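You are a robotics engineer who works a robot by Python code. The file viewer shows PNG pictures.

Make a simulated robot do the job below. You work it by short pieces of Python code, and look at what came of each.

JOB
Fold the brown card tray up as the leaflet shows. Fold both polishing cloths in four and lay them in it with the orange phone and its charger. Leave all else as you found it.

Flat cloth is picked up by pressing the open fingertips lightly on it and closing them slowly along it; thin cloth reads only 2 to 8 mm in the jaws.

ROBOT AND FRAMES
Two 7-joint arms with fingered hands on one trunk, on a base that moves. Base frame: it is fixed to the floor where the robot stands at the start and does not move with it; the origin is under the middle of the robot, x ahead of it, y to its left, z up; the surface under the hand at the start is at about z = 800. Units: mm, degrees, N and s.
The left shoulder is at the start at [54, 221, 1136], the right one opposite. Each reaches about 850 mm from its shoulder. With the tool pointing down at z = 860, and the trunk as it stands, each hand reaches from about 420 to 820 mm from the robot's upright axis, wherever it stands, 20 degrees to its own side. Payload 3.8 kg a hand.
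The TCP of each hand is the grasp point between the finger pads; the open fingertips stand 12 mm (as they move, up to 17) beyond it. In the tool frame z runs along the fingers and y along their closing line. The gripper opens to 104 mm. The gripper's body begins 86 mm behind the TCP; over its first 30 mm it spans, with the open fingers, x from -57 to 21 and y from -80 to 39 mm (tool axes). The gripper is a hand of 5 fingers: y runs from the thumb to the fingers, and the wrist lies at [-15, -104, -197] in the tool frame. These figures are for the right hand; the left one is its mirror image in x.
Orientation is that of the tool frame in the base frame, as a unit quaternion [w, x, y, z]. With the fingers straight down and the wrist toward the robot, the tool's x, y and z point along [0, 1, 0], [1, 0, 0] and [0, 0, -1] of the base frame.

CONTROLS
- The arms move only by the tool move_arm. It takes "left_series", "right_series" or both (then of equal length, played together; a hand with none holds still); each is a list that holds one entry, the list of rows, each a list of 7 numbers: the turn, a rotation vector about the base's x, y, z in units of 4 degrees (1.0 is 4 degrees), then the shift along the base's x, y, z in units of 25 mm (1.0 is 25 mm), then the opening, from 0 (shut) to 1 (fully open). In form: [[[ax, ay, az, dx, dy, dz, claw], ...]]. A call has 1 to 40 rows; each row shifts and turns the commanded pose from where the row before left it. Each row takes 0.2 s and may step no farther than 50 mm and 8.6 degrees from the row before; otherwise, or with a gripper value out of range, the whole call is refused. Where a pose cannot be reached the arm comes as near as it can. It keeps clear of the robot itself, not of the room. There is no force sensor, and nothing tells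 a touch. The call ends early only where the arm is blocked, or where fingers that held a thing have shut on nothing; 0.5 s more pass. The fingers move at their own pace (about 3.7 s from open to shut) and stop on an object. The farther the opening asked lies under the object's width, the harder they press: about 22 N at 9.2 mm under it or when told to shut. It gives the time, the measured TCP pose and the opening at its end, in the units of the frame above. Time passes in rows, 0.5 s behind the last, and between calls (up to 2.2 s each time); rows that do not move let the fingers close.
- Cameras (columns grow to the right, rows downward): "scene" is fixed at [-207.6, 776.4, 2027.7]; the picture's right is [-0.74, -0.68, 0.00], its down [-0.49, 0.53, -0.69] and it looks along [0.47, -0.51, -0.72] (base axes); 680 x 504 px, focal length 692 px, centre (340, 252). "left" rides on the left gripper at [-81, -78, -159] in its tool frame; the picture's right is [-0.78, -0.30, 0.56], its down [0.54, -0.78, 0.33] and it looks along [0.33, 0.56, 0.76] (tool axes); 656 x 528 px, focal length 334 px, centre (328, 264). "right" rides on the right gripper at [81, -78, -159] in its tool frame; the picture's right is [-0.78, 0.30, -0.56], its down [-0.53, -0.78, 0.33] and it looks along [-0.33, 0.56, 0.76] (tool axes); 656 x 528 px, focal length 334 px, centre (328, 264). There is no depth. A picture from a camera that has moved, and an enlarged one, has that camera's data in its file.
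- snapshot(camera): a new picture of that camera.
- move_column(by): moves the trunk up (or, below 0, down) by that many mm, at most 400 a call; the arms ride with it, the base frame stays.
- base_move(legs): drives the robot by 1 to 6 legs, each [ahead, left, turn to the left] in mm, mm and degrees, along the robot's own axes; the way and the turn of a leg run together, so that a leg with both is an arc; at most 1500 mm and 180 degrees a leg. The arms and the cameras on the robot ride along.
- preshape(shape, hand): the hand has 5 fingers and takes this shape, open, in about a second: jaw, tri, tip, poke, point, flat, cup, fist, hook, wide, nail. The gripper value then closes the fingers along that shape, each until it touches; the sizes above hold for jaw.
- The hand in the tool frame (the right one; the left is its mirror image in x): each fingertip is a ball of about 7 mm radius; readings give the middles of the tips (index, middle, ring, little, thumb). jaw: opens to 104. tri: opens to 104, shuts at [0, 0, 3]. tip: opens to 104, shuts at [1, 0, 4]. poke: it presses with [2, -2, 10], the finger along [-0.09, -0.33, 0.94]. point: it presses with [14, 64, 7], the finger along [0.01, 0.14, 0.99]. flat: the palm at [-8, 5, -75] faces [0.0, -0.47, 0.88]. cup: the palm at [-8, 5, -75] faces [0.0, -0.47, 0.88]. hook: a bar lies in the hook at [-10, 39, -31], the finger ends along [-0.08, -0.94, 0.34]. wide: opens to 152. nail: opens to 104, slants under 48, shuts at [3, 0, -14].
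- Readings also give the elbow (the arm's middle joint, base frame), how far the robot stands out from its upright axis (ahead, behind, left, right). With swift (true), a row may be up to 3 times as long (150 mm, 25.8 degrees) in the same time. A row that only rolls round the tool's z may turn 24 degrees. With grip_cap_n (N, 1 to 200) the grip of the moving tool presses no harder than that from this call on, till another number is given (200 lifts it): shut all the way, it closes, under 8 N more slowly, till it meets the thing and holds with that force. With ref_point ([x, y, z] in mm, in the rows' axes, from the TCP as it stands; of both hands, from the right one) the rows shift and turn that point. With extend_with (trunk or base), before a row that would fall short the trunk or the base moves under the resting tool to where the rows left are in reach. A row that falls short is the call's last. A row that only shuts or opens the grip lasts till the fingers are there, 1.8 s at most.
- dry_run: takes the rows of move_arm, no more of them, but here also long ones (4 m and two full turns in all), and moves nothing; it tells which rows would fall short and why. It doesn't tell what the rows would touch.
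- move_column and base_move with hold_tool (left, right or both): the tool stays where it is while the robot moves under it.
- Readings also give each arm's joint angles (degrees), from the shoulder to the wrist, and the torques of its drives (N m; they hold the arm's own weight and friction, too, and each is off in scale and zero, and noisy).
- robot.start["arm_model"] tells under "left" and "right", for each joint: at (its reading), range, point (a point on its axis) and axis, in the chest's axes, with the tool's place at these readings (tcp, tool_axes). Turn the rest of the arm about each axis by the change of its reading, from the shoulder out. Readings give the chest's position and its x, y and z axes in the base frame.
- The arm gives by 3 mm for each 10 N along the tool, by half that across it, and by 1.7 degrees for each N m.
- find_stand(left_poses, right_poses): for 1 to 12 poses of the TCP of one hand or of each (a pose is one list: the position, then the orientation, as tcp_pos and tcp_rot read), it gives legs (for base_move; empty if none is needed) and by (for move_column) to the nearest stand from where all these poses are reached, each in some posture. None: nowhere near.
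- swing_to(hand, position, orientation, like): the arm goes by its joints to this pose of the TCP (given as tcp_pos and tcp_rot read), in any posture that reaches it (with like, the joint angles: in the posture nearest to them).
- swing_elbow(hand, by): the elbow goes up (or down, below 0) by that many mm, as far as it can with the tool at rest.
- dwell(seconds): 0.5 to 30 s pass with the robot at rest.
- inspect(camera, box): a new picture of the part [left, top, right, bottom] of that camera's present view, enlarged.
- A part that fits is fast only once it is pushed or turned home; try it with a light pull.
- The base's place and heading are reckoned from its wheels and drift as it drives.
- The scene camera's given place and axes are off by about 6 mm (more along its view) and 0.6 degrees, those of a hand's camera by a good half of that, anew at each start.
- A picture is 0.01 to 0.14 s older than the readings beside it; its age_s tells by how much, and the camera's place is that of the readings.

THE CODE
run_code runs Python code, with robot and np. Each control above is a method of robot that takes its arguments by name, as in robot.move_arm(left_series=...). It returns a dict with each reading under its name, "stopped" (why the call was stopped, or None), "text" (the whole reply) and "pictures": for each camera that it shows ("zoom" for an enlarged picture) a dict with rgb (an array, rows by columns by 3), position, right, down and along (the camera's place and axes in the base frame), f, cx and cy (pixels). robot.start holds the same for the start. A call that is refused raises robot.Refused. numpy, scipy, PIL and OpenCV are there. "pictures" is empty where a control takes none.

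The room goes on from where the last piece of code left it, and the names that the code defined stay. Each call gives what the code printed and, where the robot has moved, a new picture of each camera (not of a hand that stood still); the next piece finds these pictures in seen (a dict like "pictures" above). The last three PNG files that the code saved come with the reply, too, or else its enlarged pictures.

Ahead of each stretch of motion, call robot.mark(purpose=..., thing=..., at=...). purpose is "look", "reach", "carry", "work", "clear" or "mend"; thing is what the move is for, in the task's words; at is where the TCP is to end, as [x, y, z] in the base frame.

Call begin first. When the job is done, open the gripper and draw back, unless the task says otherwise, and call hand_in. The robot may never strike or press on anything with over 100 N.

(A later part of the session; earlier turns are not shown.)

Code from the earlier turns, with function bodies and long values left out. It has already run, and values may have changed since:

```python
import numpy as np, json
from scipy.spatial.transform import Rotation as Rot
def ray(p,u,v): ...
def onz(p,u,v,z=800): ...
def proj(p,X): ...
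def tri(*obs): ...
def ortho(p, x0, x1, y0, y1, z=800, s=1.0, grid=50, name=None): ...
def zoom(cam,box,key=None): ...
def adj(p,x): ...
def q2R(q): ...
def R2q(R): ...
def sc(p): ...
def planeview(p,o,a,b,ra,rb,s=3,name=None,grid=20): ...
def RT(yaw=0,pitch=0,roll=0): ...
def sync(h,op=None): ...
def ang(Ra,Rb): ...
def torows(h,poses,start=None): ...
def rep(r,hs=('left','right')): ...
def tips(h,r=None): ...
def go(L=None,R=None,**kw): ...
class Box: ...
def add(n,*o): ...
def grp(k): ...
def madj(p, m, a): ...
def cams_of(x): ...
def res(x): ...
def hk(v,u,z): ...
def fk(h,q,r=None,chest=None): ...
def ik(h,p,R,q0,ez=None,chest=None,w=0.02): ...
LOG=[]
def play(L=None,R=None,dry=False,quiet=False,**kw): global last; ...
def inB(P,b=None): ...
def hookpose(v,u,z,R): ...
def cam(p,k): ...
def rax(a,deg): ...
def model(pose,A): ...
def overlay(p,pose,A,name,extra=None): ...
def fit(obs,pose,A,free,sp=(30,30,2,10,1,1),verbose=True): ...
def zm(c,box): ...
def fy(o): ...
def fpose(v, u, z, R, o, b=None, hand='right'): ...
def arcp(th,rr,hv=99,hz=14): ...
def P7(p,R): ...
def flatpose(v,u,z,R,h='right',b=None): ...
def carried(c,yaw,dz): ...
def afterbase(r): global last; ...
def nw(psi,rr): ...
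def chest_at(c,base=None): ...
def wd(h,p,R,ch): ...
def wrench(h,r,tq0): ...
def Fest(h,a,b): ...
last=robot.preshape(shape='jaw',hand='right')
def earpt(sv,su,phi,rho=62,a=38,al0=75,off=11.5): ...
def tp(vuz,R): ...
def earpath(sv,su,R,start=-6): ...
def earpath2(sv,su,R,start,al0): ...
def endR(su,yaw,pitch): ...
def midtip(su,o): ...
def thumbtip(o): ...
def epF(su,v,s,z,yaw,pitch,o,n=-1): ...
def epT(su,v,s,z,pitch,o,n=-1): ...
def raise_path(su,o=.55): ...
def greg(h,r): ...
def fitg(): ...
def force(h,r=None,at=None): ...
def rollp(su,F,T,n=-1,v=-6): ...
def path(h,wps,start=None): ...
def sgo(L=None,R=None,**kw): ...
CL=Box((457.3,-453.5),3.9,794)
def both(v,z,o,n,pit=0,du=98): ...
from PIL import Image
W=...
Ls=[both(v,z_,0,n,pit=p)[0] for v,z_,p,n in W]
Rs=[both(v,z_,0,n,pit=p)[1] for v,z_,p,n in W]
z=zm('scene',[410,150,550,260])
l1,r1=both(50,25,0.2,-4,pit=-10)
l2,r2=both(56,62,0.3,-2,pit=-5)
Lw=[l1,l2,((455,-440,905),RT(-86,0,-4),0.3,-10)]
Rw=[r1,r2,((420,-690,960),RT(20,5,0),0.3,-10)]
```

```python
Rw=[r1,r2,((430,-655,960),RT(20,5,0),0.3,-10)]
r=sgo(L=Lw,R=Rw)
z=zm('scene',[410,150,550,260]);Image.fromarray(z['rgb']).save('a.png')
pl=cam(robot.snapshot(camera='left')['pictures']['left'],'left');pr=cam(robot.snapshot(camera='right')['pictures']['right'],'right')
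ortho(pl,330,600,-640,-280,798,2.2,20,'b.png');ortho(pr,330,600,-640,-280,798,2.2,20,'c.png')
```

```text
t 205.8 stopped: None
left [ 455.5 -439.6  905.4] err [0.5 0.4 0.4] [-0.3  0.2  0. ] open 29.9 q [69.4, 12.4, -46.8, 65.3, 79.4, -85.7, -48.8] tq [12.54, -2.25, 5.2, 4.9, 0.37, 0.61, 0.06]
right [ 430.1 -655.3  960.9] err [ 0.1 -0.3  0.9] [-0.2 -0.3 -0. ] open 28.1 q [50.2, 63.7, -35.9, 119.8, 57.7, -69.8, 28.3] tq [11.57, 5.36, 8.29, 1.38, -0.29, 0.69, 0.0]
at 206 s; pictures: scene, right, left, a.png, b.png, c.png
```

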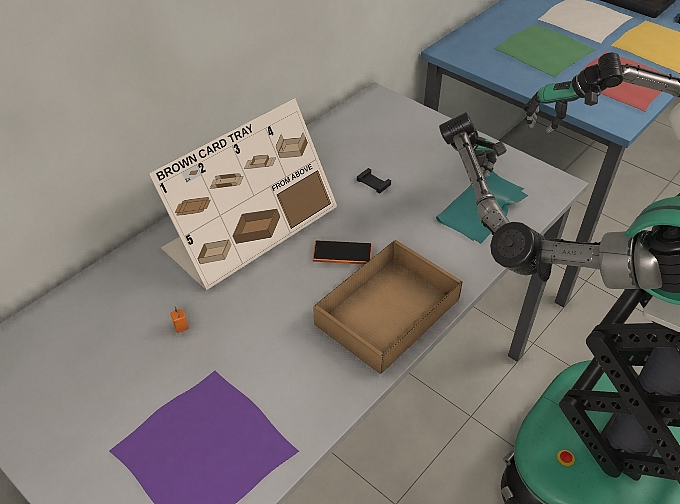

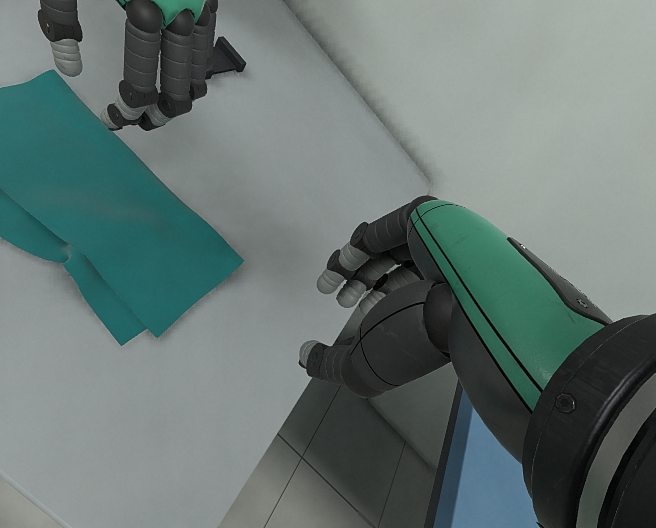

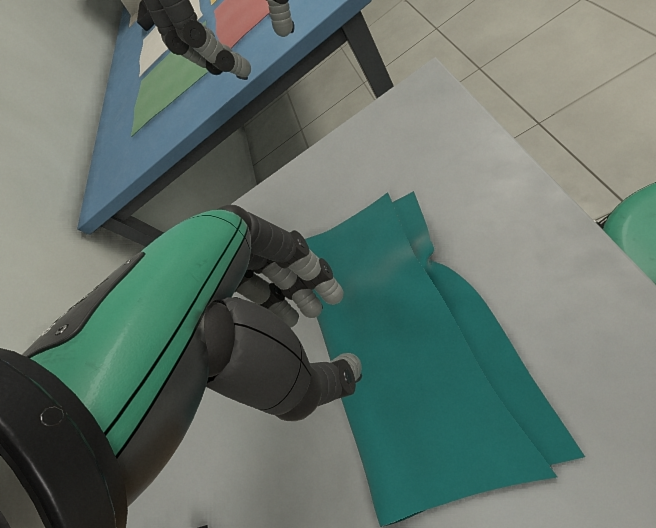

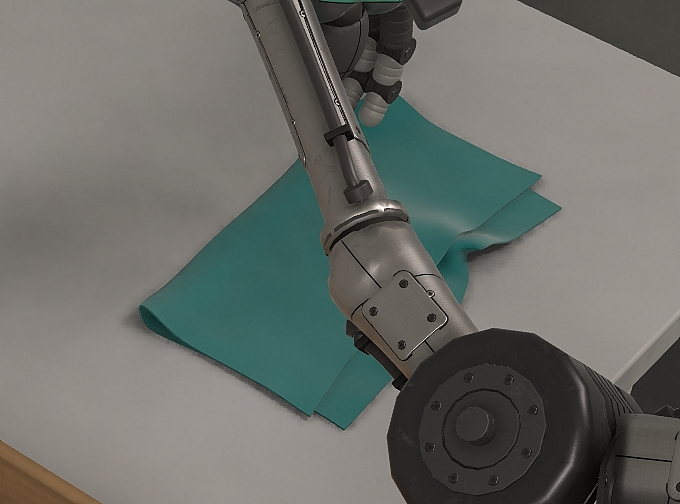

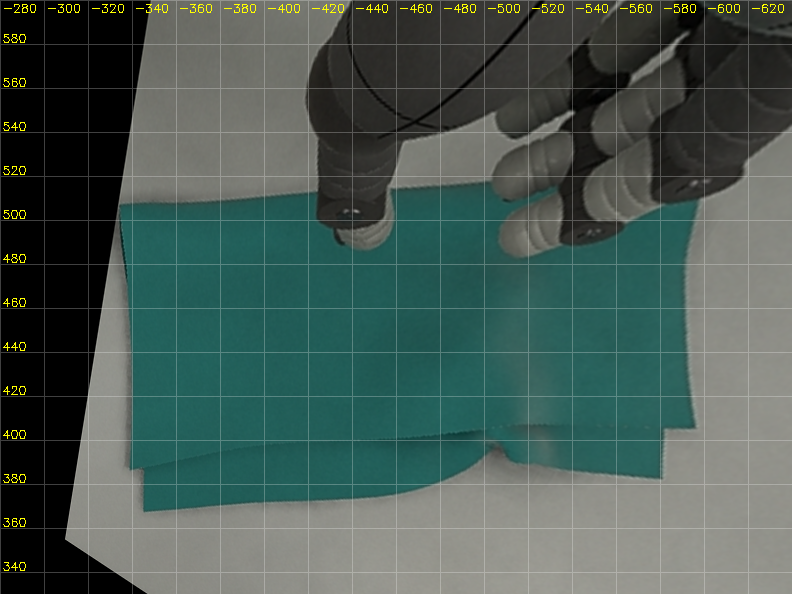

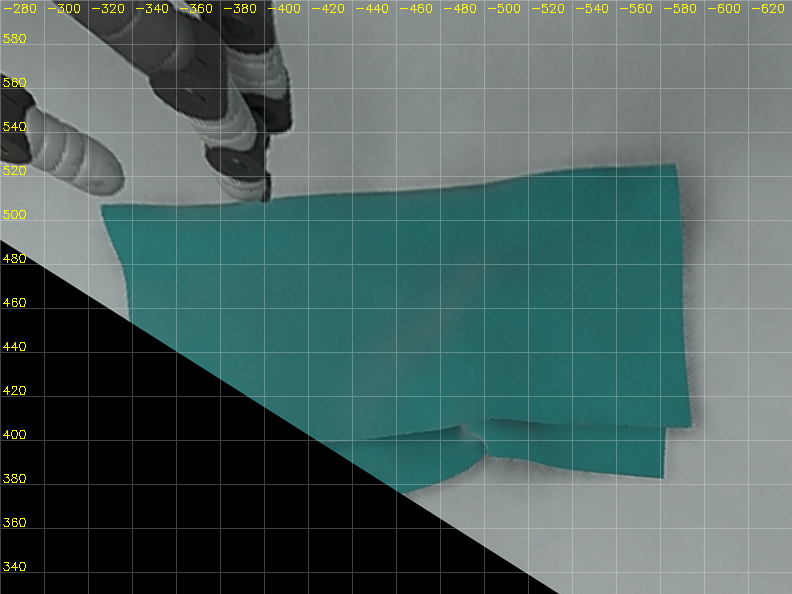

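```python
robot.mark(purpose='reach',thing='teal polishing cloth',at=[450,-472,808])
R2=RT(-86,2,-1)
r=sgo(L=[((451,-470,845),R2,0.36,-3),((451,-472,820),R2,0.36,-2),((451,-472,807.5),R2,0.36,-3)])
print(tips('left'),force('left'))
```

```text
t 207.8 stopped: None
left [ 452.  -471.4  810.9] err [1.  0.6 3.4] [ 0.1  0.1 -0. ] open 36.9 q [61.9, 9.7, -50.9, 61.8, 75.9, -73.4, -55.3] tq [10.03, -2.59, 3.66, 3.67, 0.09, 0.42, -0.03]
[[ 448.1 -498.   808.6]
 [ 464.8 -496.3  807.6]
 [ 481.7 -495.3  811.6]
 [ 496.4 -496.1  823. ]
 [ 450.2 -445.5  806.9]] [ 0.1 -2.4 -5.9]
at 208 s; pictures: scene, left
```

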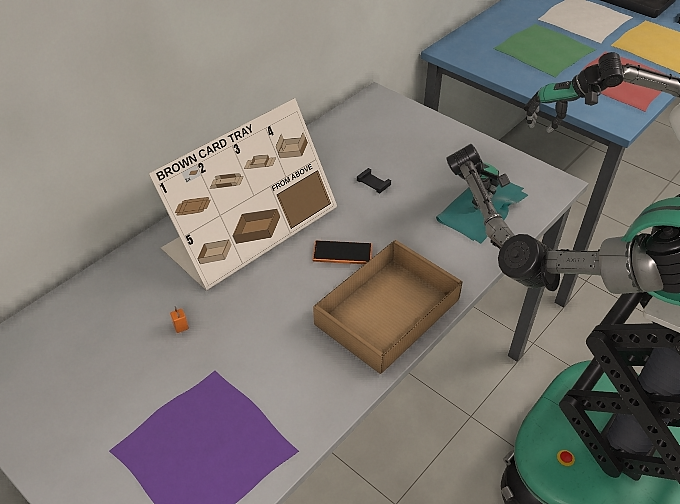

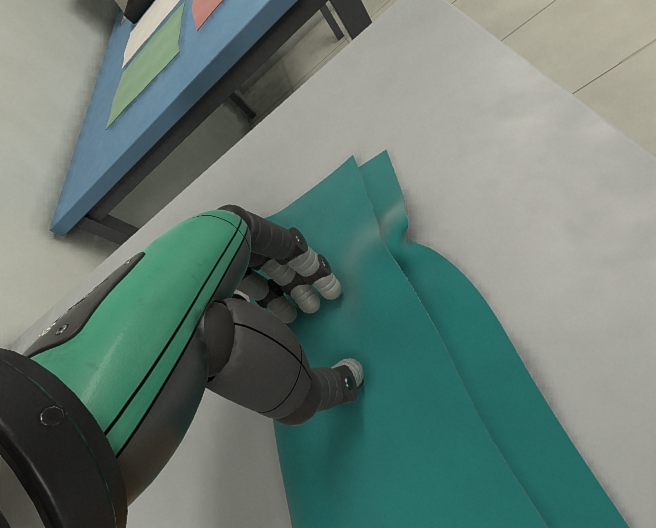

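```python
robot.mark(purpose='work',thing='teal polishing cloth (pinch the middle of the doubled strip)',at=[451,-472,808])
r=sgo(L=[((451,-472,807.5),R2,0.0,-8),(None,None,0,-1)])
print(tips('left'),force('left'),r['left_fingertips'])
pl=cam(robot.snapshot(camera='left')['pictures']['left'],'left')
ortho(pl,330,600,-640,-280,798,2.2,20,'b.png')
z3=zm('left',[250,130,600,420]);Image.fromarray(z3['rgb']).save('c.png')
```

```text
t 210.3 stopped: None
left [ 451.8 -471.6  809.5] err [0.8 0.4 2. ] [-0.1  0.1 -0.1] open 7.3 q [61.8, 9.7, -50.9, 61.7, 76.1, -73.3, -55.5] tq [10.58, -2.27, 4.31, 4.34, 0.19, 0.32, 0.01]
[[ 445.2 -483.3  805.6]
 [ 463.7 -479.6  806.7]
 [ 478.9 -476.7  808.1]
 [ 494.5 -476.4  820.7]
 [ 449.2 -469.5  809.6]] [-0.6 -1.4 -3.8] [[-7.3, 11.1, 4.5], [11.4, 8.7, 2.9], [26.7, 6.9, 1.1], [42.1, 8.1, -11.7], [-2.5, -2.3, -0.1]]
at 210 s; pictures: scene, left, b.png, c.png
```

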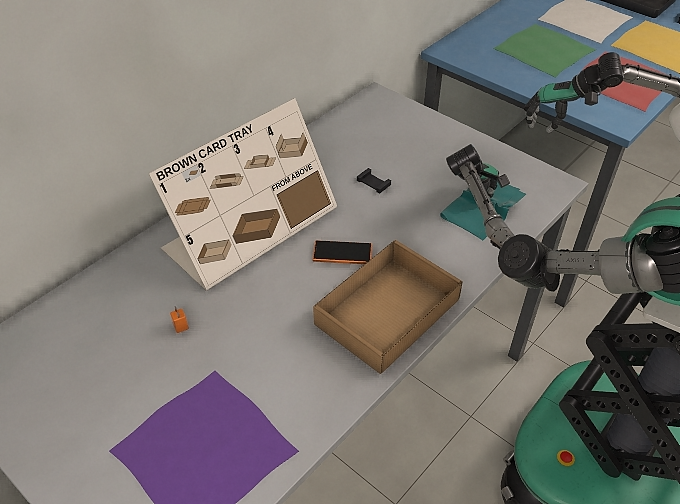

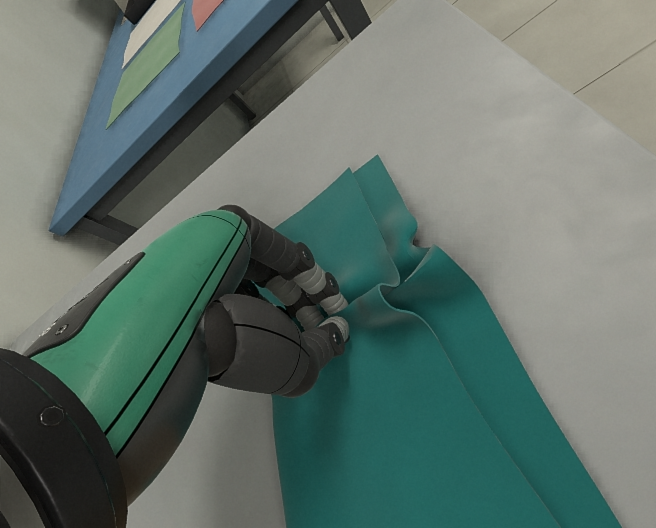

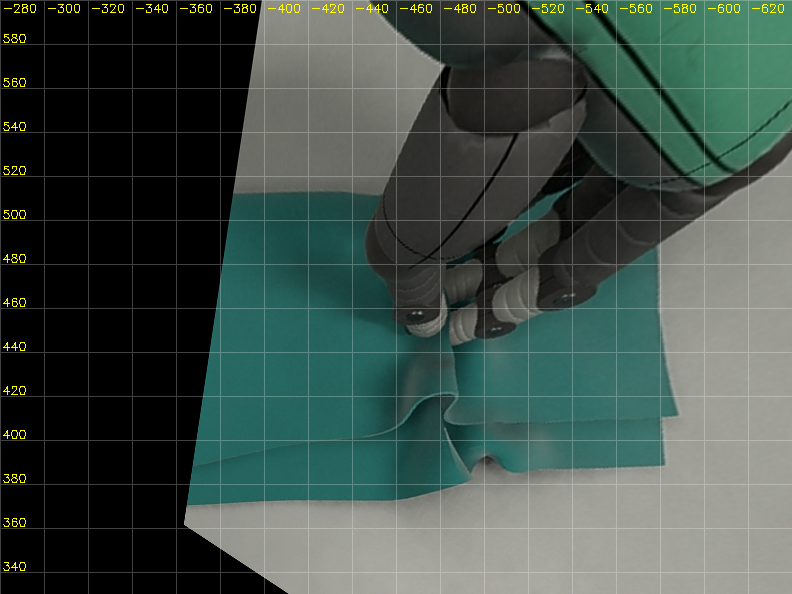

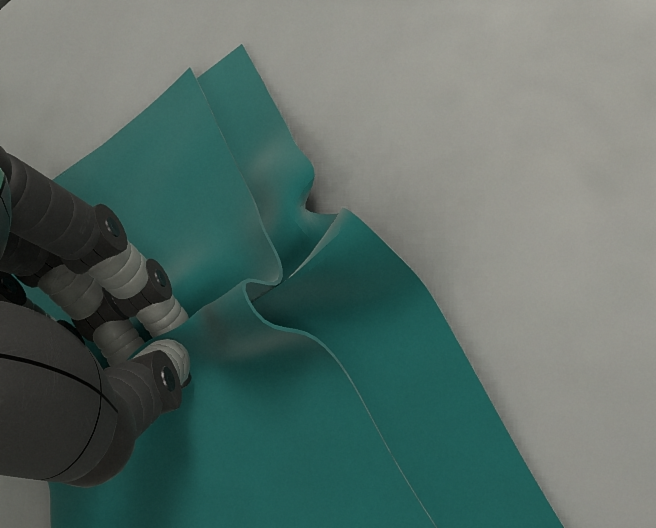

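```python
robot.mark(purpose='work',thing='teal polishing cloth (fold in four)',at=[451,-472,960])
r=sgo(L=[((451,-472,826),R2,0.0,7),((451,-472,862),R2,0.0,14)])
print(tips('left'),r['left_fingertips'])
z3=zm('left',[250,130,656,528]);Image.fromarray(z3['rgb']).save('c.png')
z=zm('scene',[410,130,550,260]);Image.fromarray(z['rgb']).save('a.png')
```

```text
t 212.7 stopped: None
left [ 451.7 -471.6  862.3] err [0.7 0.4 0.3] [-0.   0.2 -0.1] open 6.5 q [64.9, 10.8, -49.3, 66.6, 76.5, -78.0, -50.3] tq [11.91, -3.46, 5.59, 4.83, 0.38, 0.89, -0.02]
[[ 448.7 -484.3  858.7]
 [ 463.5 -479.1  860.2]
 [ 478.9 -474.7  860.9]
 [ 495.1 -475.6  873.8]
 [ 450.3 -469.6  862.7]] [[-3.8, 12.3, 4.1], [11.3, 8.2, 2.2], [27.0, 4.9, 1.0], [42.8, 7.4, -12.2], [-1.3, -2.1, -0.4]]
at 213 s; pictures: scene, left, c.png, a.png
```

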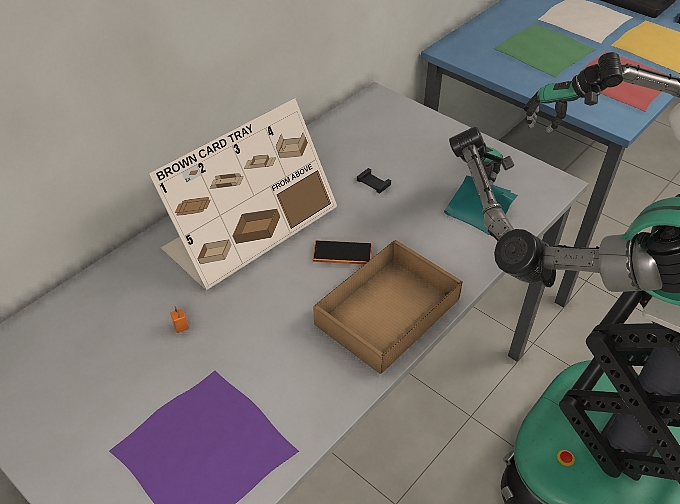

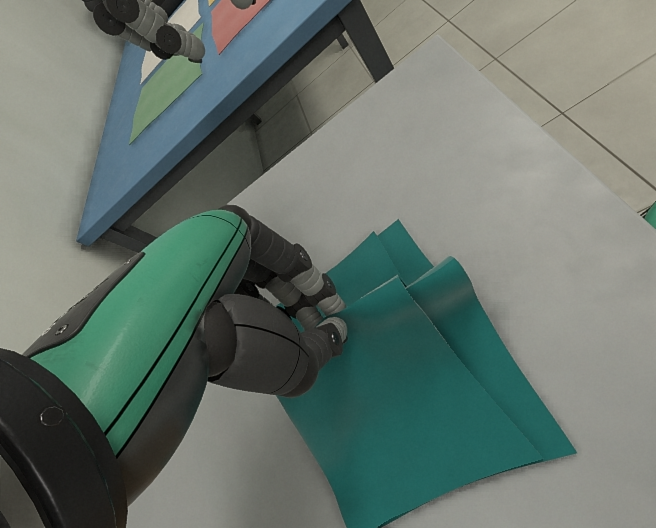

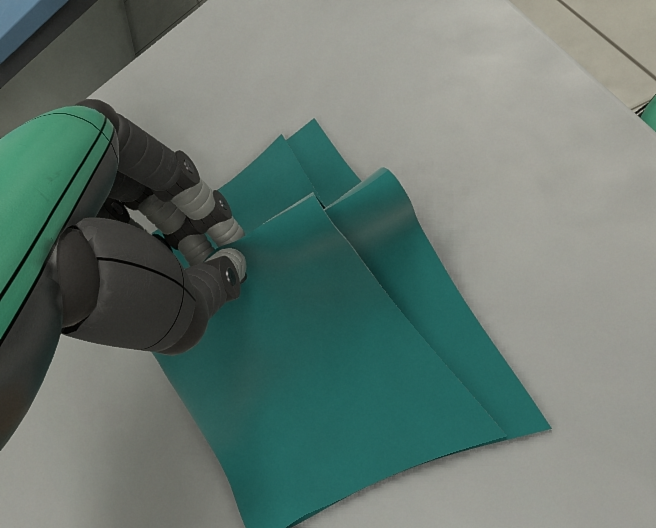

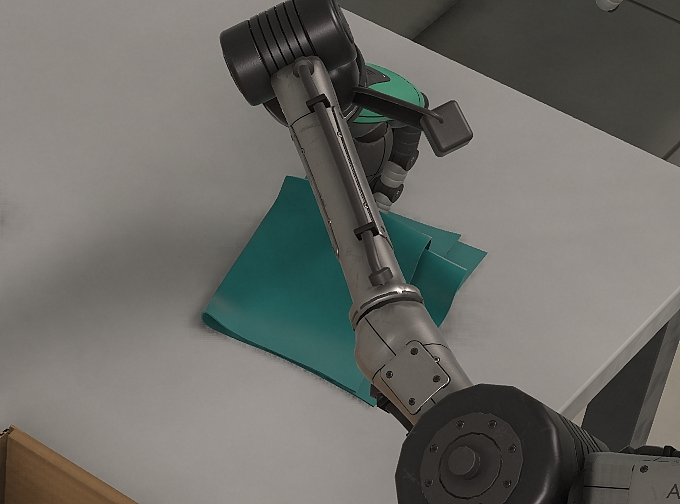

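```python
r=sgo(L=[((451,-470,965),RT(-86,0,-1),0.0,20)])
print(tips('left'),r['left_fingertips'])
z3=zm('left',[250,200,560,460]);Image.fromarray(z3['rgb']).save('c.png')
z=zm('scene',[410,110,550,240]);Image.fromarray(z['rgb']).save('a.png')
z2=zm('right',[0,0,330,300]);Image.fromarray(z2['rgb']).save('b.png')
```

```text
t 214.4 stopped: None
left [ 451.4 -470.3  965.2] err [ 0.4 -0.3  0.2] [-0.3  0.1 -0.1] open 6.5 q [74.8, 10.5, -47.8, 69.0, 79.5, -86.7, -42.3] tq [12.37, -2.48, 5.87, 4.11, 0.39, 0.71, 0.02]
[[ 448.4 -482.9  961.2]
 [ 463.2 -477.7  962.8]
 [ 478.6 -473.4  963.7]
 [ 494.8 -474.7  976.6]
 [ 450.  -468.3  965.6]] [[-3.8, 12.3, 4.1], [11.3, 8.2, 2.2], [27.0, 4.9, 1.0], [42.8, 7.4, -12.2], [-1.3, -2.1, -0.4]]
at 216 s; pictures: scene, left, c.png, a.png, b.png
```

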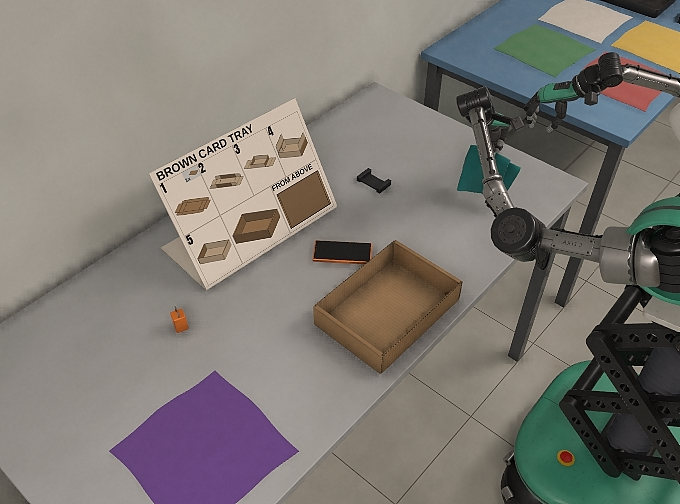

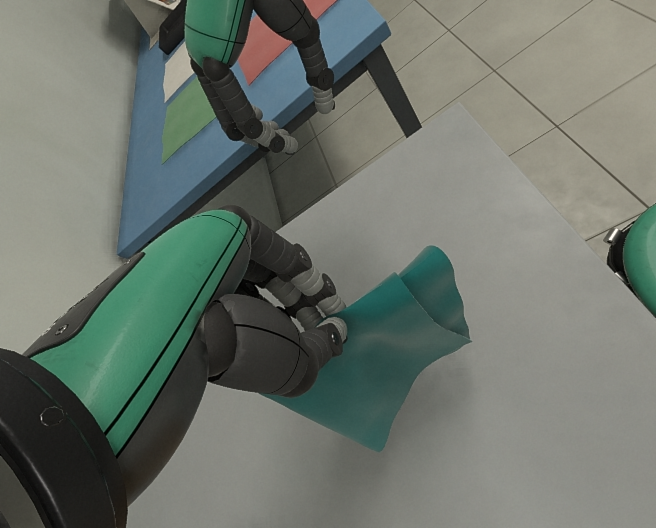

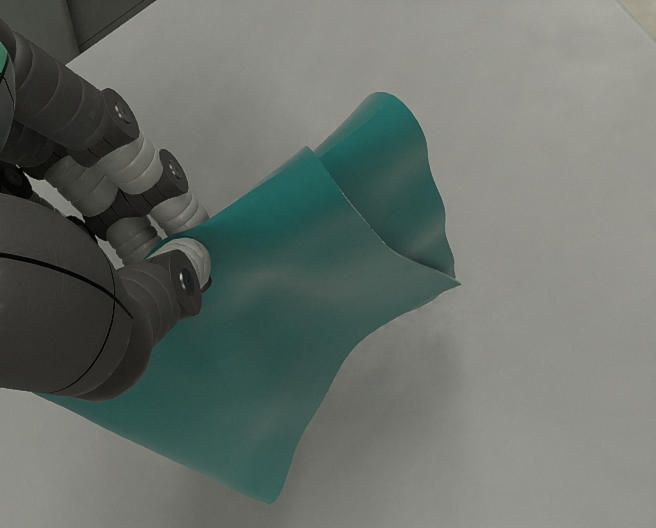

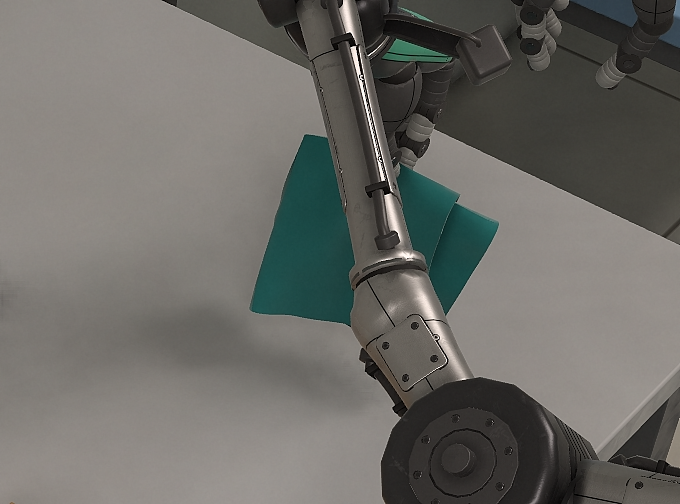

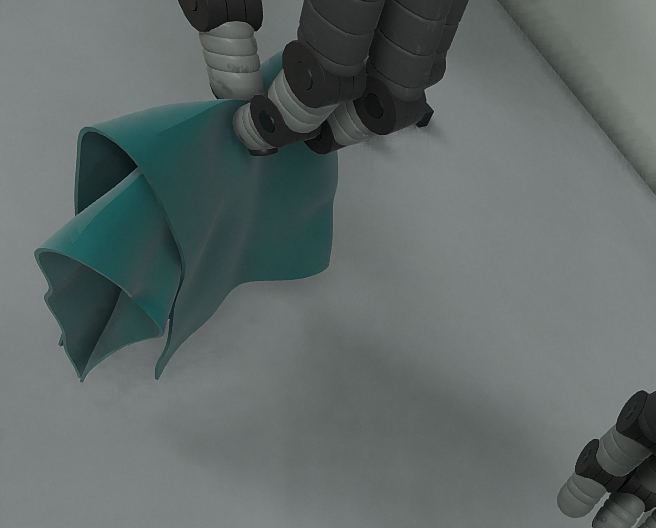

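```python
z2=zm('right',[5,40,185,200]);im=z2['rgb'].astype(float);Image.fromarray(np.clip((im-20)*2.0,0,255).astype(np.uint8)).save('b.png')
z3=zm('left',[330,230,510,400]);im=z3['rgb'].astype(float);Image.fromarray(np.clip((im-20)*1.6,0,255).astype(np.uint8)).save('c.png')
```

```text
at 216 s; pictures: b.png, c.png
```

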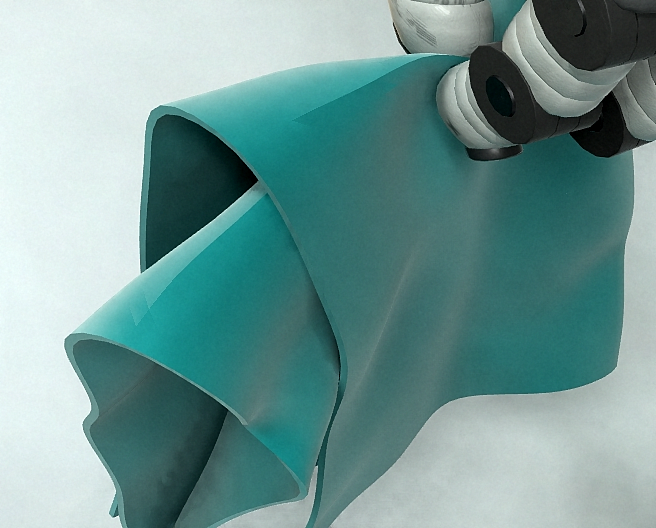

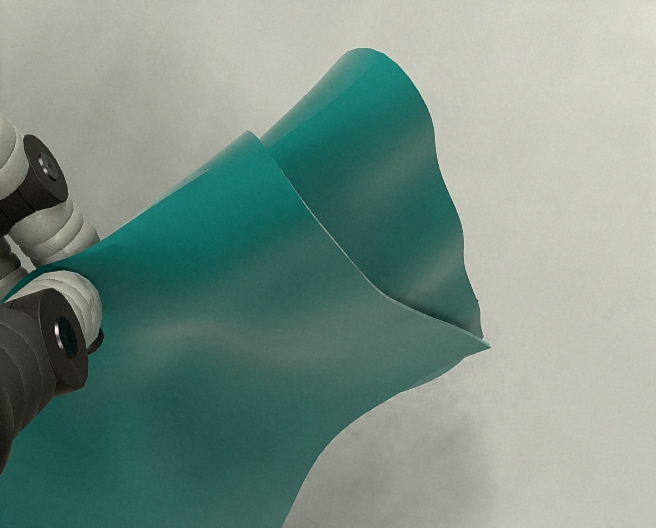

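```python
pl=cam(robot.snapshot(camera='left')['pictures']['left'],'left')
def moved(p,r_now,r_old,h):
    Rn=q2R(r_now[h+'_tcp_rot']);Ro=q2R(r_old[h+'_tcp_rot']);D=Ro@Rn.T
    q=dict(p);q['position']=np.array(r_old[h+'_tcp_pos'])+D@(np.array(p['position'])-np.array(r_now[h+'_tcp_pos']))
    for k in('right','down','along'):q[k]=D@np.array(p[k])
    return q
po=moved(pl,LOG[-1],LOG[-2],'left');print(LOG[-2]['left_tcp_pos'])
for nm,uv in dict(outT=(543,462),inT=(577,453),outF=(374,232),inF=(399,219),foldT=(378,528)).items(): print(nm,onz(po,*uv,797).round())
print('apex',tri((z3,247,131),(z2,158,105)),tri((z3,360,48),(z2,70,338)),tri((z3,490,347),(z2,112,515)))
```

```text
[451.7, -471.6, 862.3]
outT [ 388. -385.  797.]
inT [ 372. -385.  797.]
outF [ 425. -565.  797.]
inF [ 402. -563.  797.]
foldT [ 489. -373.  797.]
apex (array([ 401.9, -480.2,  966.9]), [3.9, 3.9]) (array([ 380.5, -496. ,  945.8]), [4.4, 4.4]) (array([ 399.5, -462.8,  838.3]), [0.0, 0.0])
at 216 s; pictures: none, as the robot has not moved
```

```python
# emulate the stand (-104,-93,0) from the present one
def emu(P,R,b1,b0=None):
    b0=b0 or last['robot x, y, heading'];D=Rot.from_euler('z',b0[2]-b1[2],degrees=True).as_matrix()
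    return D@(np.array(P,float)-[b1[0],b1[1],0])+[b0[0],b0[1],0],D@R
b1=(-130,-93,0)
W=[((400,-130,1012),0),((400,-130,940),0),((400,-112,915),4),((400,-82,885),9),((400,-50,855),14),((400,-15,822),20)]
Lw=[(*emu(P,RT(-89,p,-1),b1),0,-2) for P,p in W]
r=go(L=Lw,dry=True)
print(robot.start['arm_model']['left'])
```

```text
every row is in reach
left fingertips at the last pose, as now bent (base frame): [[419.0, -364.0, 823.0], [433.0, -359.0, 822.0], [449.0, -354.0, 822.0], [465.0, -350.0, 835.0], [420.0, -349.0, 821.0]]
{'at': [85.74, 45.38, -62.49, 123.12, 56.44, -97.94, 66.56], 'range': [[-66.0, 170.0], [-23.0, 147.0], [-147.0, 147.0], [2.0, 144.0], [-164.0, 164.0], [-115.0, 115.0], [-172.0, 172.0]], 'point': [[39.7, 152.1, 0.2], [39.7, 221.2, 0.2], [101.1, 283.5, -4.3], [263.9, 410.6, -2.8], [310.2, 322.6, 42.0], [348.8, 119.4, 125.7], [387.9, 119.3, 87.0]], 'axis': [[0.0, -1.0, 0.0001], [0.0741, 0.0001, 0.9973], [-0.7005, -0.7117, 0.0521], [0.2621, -0.3245, -0.9089], [-0.1731, 0.9107, -0.3751], [-0.6463, -0.3924, -0.6545], [-0.7121, 0.002, 0.702]], 'slides': [False, False, False, False, False, False, False], 'tcp': [480.8, 104.2, -54.2], 'tool_axes': [[0.0055, 1.0, 0.0027], [0.9892, -0.0058, 0.1462], [0.1463, 0.0019, -0.9892]]}
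at 216 s; pictures: scene
```

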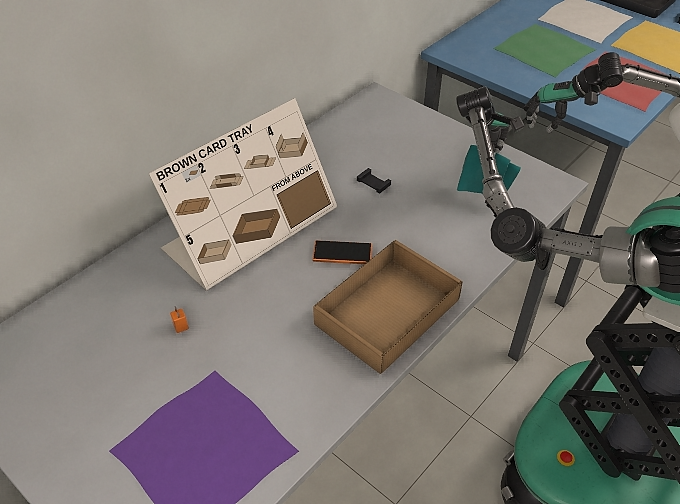

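```python
robot.mark(purpose='carry',thing='teal polishing cloth',at=[400,-130,1012])
P,R=emu((400,-130,1012),RT(-89,0,-1),b1);print(P)
r=sgo(L=[(P,R,0,20)])
def leg(b1):
    b0=last['robot x, y, heading'];th=np.radians((b0[2]+b1[2])/2);dx,dy=b1[0]-b0[0],b1[1]-b0[1]
    return [dx*np.cos(th)+dy*np.sin(th),-dx*np.sin(th)+dy*np.cos(th),b1[2]-b0[2]]
r=robot.base_move(legs=[leg(b1)]);afterbase(r);print(r['left_opening'])
```

```text
[ 427.5390007  -466.55691063 1012.        ]
t 216.8 stopped: None
left [ 427.7 -466.2 1012. ] err [0.2 0.4 0. ] [-0.3  0.1 -0.2] open 6.5 q [76.5, 12.5, -45.6, 76.5, 81.1, -91.0, -35.8] tq [11.8, -1.37, 6.49, 3.9, 0.34, 0.82, 0.02]
None [-131.5, -84.0, 0.6] [399.1, -119.7, 1011.8] [391.7, -308.2, 961.2] [-121.0, -85.2, 1153.3]
6.5
at 220 s; pictures: scene, right, left
```

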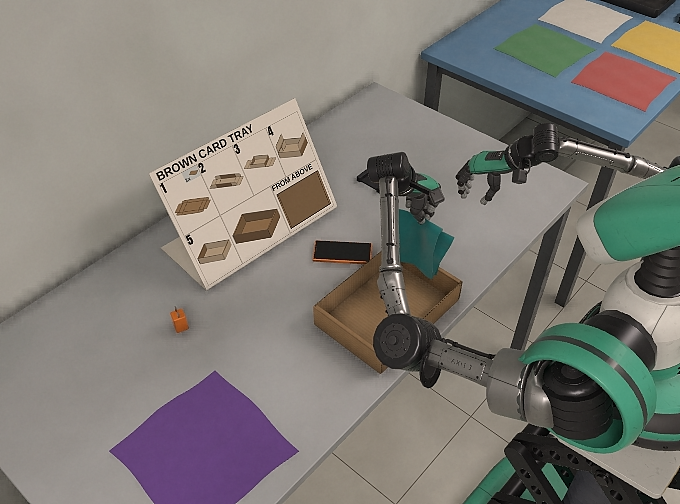

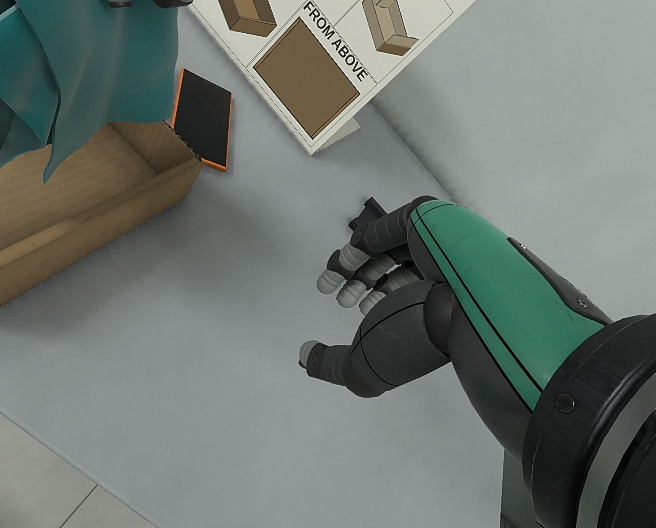

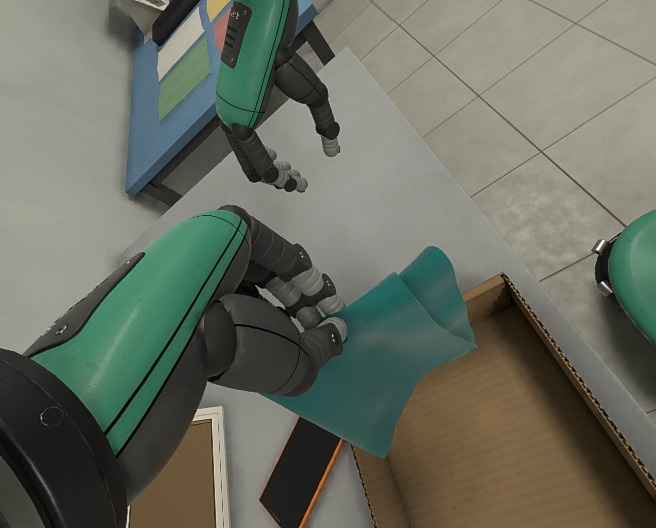

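```python
pl=cam(seen['left'],'left');pr=cam(seen['right'],'right');ps=cam(seen['scene'],'scene')
print('NR top',onz(pl,503,273,860),'FR top',onz(pr,202,162,860))
print('thumb outer',tri((pl,477,347),(ps,432,278)),'fold thumb',tri((pl,386,457),(ps,397,262)))
for zz in [870,880,890,900]: print(zz,onz(pr,45,183,zz).round(),onz(pr,172,118,zz).round())
```

```text
NR top [ 298.44858102 -155.58416821  860.        ] FR top [ 490.27907958 -151.35319066  860.        ]
thumb outer (array([ 347. , -104.1,  878.1]), [0.2, 0.2]) fold thumb (array([420.2, -53.6, 925.9]), [10.6, 10.6])
870 [ 370. -124.  870.] [ 491. -109.  870.]
880 [ 366. -129.  880.] [ 482. -115.  880.]
890 [ 362. -135.  890.] [ 473. -121.  890.]
900 [ 358. -140.  900.] [ 464. -127.  900.]
at 220 s; pictures: none, as the robot has not moved
```

```python
robot.mark(purpose='carry',thing='teal polishing cloth (lay it in the tray)',at=[397,-10,825])
W=[((397,-126,950),0,-3),((397,-118,932),2,-1),((397,-102,912),5,-2),((397,-76,886),10,-2),((397,-46,856),16,-2),((397,-10,826),22,-3)]
r=sgo(L=[(P,RT(-89,p,-1),0,n) for P,p,n in W])
print(tips('left'),force('left'))
z=zm('scene',[300,225,480,385]);Image.fromarray(z['rgb']).save('a.png')
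z3=zm('left',[230,100,600,460]);Image.fromarray(z3['rgb']).save('c.png')
```

```text
t 224.3 stopped: None
left [396.9  -8.7 825.7] err [-0.1  1.3 -0.3] [-0.1  0.1  0.3] open 6.3 q [44.8, 27.4, -32.2, 76.0, 95.1, -76.3, -71.2] tq [10.71, 1.52, 5.04, 5.53, 0.44, 0.39, 0.07]
[[393.4 -21.7 826.6]
 [408.4 -16.9 826.5]
 [424.  -13.  826.1]
 [440.  -10.  839. ]
 [396.3  -7.  826.2]] [-0.1 -0.1 -0.9]
at 224 s; pictures: scene, left, a.png, c.png
```

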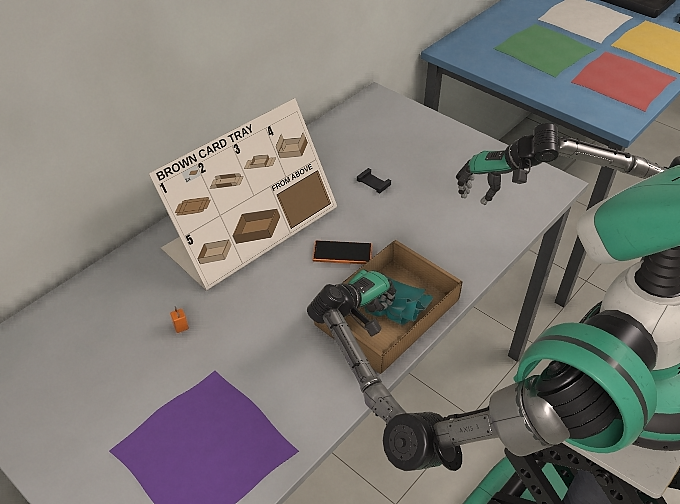

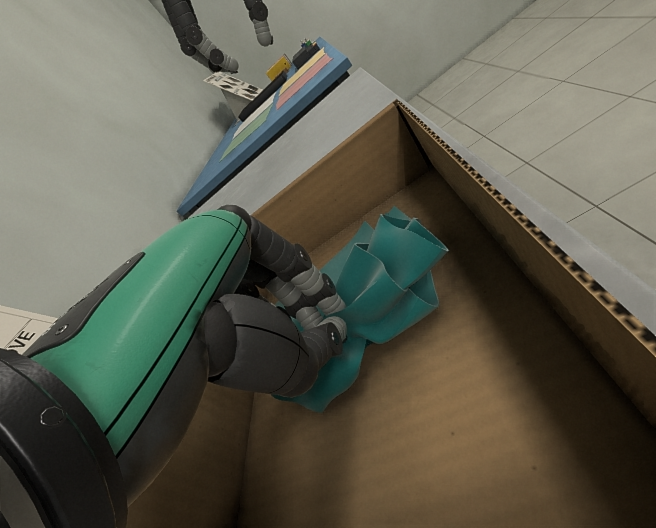

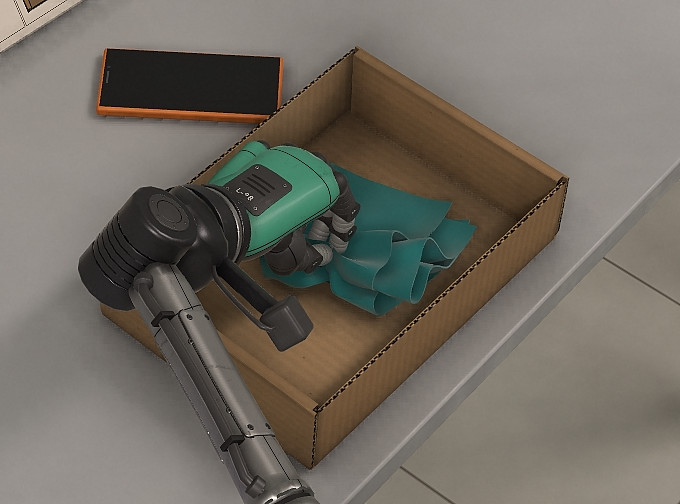

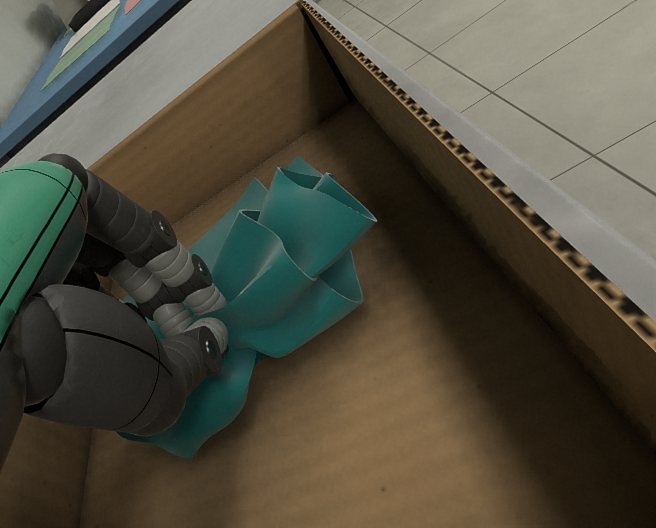

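```python
robot.mark(purpose='clear',thing='teal polishing cloth',at=[410,20,930])
r=sgo(L=[((397,-6,829),None,0.25,-4),((397,6,862),RT(-89,15,-1),0.3,-2),((410,20,930),RT(-80,5,-1),0.33,-3)])
z=zm('scene',[300,225,480,385]);Image.fromarray(z['rgb']).save('a.png')
z3=zm('left',[280,100,620,440]);Image.fromarray(z3['rgb']).save('c.png')
```

```text
t 226.5 stopped: None
left [409.9  21.7 930.6] err [-0.1  1.7  0.6] [-0.2  0.1  0.1] open 34.7 q [59.2, 33.2, -37.2, 87.1, 85.0, -83.6, -43.9] tq [11.1, 1.86, 5.87, 4.24, 0.4, 0.76, 0.02]
at 227 s; pictures: scene, left, a.png, c.png
```

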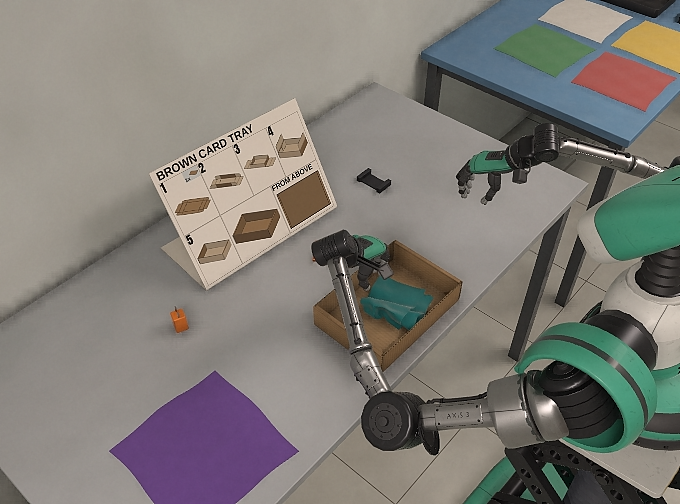

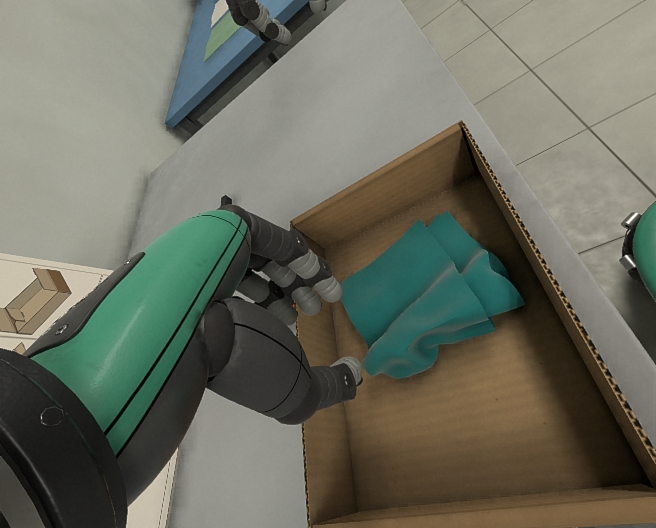

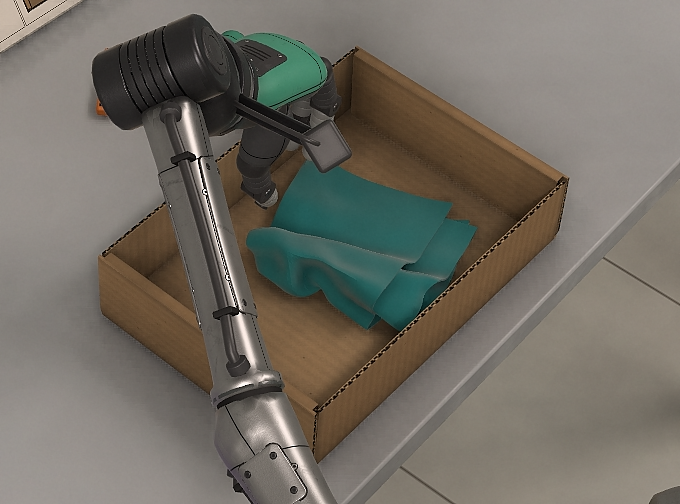

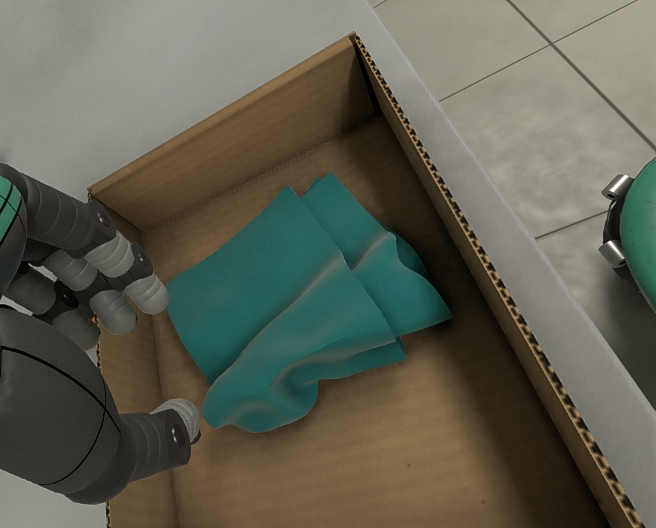

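```python
def enh(im,lo=15,g=1.9): return np.clip((im.astype(float)-lo)*g,0,255).astype(np.uint8)
z=zm('scene',[355,265,445,340]);Image.fromarray(enh(z['rgb'])).save('a.png')
z3=zm('left',[335,200,545,400]);Image.fromarray(enh(z3['rgb'])).save('c.png')
im=ortho(z3,290,500,-160,50,803,3.2,20);Image.fromarray(enh(im,10,1.5)).save('b.png')
```

```text
at 227 s; pictures: a.png, c.png, b.png
```

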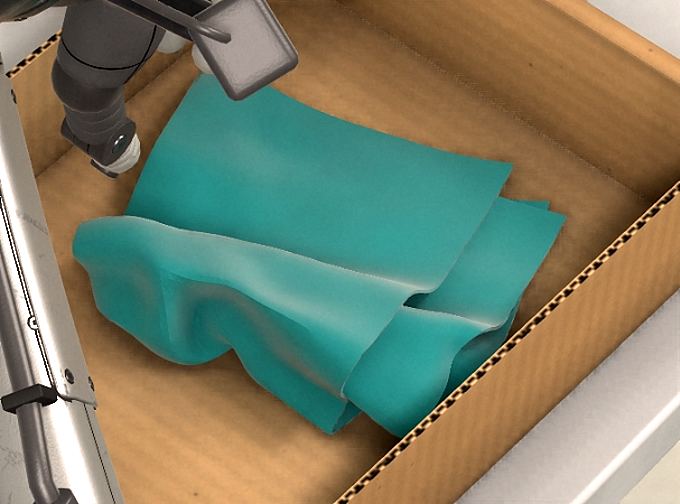

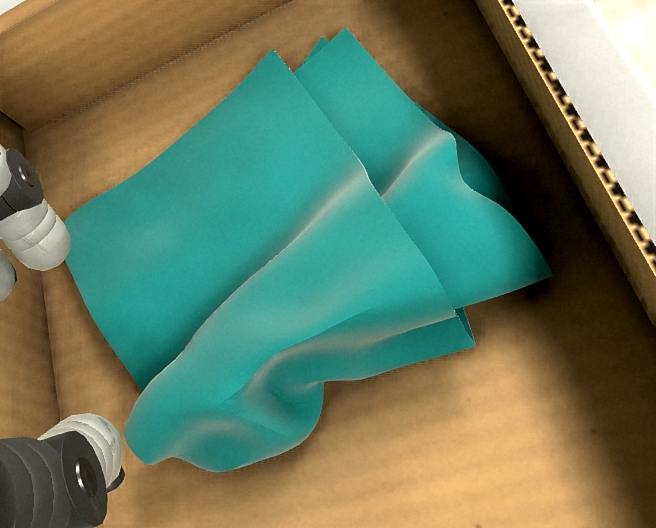

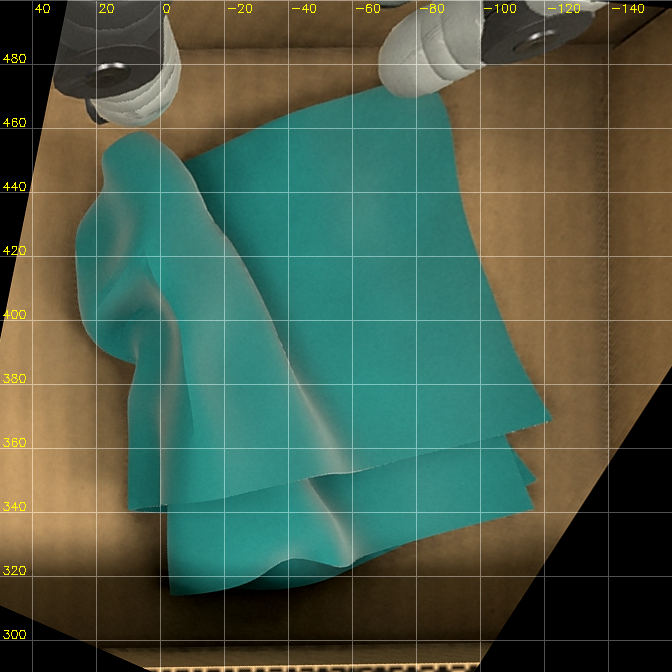

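```python
for nm,a,b in [('outer top corner',(513,163),(275,50)),('inner corner',(566,214),(347,28)),('third',(549,201),(322,38)),('ridge outer',(415,292),(364,166)),('ridge inner',(495,324),(452,135)),('fold top',(343,392),(455,313)),('fold bottom',(332,434),(474,347)),('dent',(232,349),(323,382)),('closed corner',(200,72),(70,215))]:
    print(nm,tri((z,*a),(z3,*b)))
```

```text
outer top corner (array([ 366.1, -113.8,  814.7]), [1.1, 1.1])
inner corner (array([ 340. , -110.3,  812.4]), [0.8, 0.8])
third (array([ 349.6, -114. ,  808.3]), [0.7, 0.7])
ridge outer (array([350. , -44.4, 824.6]), [2.7, 2.7])
ridge inner (array([322.2, -47.1, 825.4]), [1.2, 1.2])
fold top (array([340.7,   6.6, 824.3]), [0.4, 0.4])
fold bottom (array([340.7,  11. , 805.8]), [0.0, 0.0])
dent (array([384.2,  10.8, 812.6]), [0.3, 0.3])
closed corner (array([ 532.4, -158.3,  695.7]), [6.4, 6.4])
at 227 s; pictures: none, as the robot has not moved
```

```python
def curve3(pa,A,pb,Bc):
    Bc=np.array(Bc,float);Bd=np.concatenate([np.linspace(Bc[i],Bc[i+1],40) for i in range(len(Bc)-1)])
    for a in A:
        best=min(((tri((pa,*a),(pb,*b))) for b in Bd),key=lambda t:t[1][0]);print(a,best)
curve3(z3,[(365,166),(290,238),(200,330),(150,385),(127,425),(145,462),(225,472),(300,445)],z,[(415,292),(300,263),(200,234),(125,216),(85,222),(73,245),(95,300),(150,350),(190,364),(232,349)])
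```

```text
(365, 166) (array([349.6, -43.8, 825.5]), [2.7, 2.7])
(290, 238) (array([382. , -41.1, 808.2]), [0.1, 0.1])
(200, 330) (array([415. , -13.5, 823.5]), [0.1, 0.1])
(150, 385) (array([500.9, -54. , 683.5]), [0.0, 0.0])
(127, 425) (array([441.3,  13.5, 834.7]), [0.0, 0.0])
(145, 462) (array([416.6,  38.2, 877.2]), [0.0, 0.0])
(225, 472) (array([380. ,  56. , 919.2]), [0.0, 0.0])
(300, 445) (array([361.1,  57.8, 931.1]), [0.1, 0.1])
at 227 s; pictures: none, as the robot has not moved
```

```python
robot.mark(purpose='work',thing='teal polishing cloth (smooth its fold flat)',at=[424,6,822])
R3=RT(-86,6,-6)
r=sgo(L=[((424,-6,868),R3,0.18,-3),((424,-4,842),R3,0.18,-2),((424,6,822),R3,0.18,-4)])
print(tips('left'),force('left'))
z3=zm('left',[230,130,560,460]);Image.fromarray(enh(z3['rgb'])).save('c.png')
```

```text
t 228.8 stopped: None
left [424.    6.9 822.2] err [0.  0.9 0.2] [-0.2 -0.   0.1] open 18.0 q [56.9, 24.3, -40.8, 66.7, 85.4, -81.5, -61.5] tq [11.74, 2.29, 5.01, 5.3, 0.43, 0.44, 0.01]
[[419.   -9.4 820.9]
 [435.8  -9.3 818.8]
 [453.3  -7.7 820.6]
 [468.6  -7.3 831.6]
 [421.8  23.5 816.8]] [-0.1  0.5 -0.7]
at 229 s; pictures: scene, left, c.png
```

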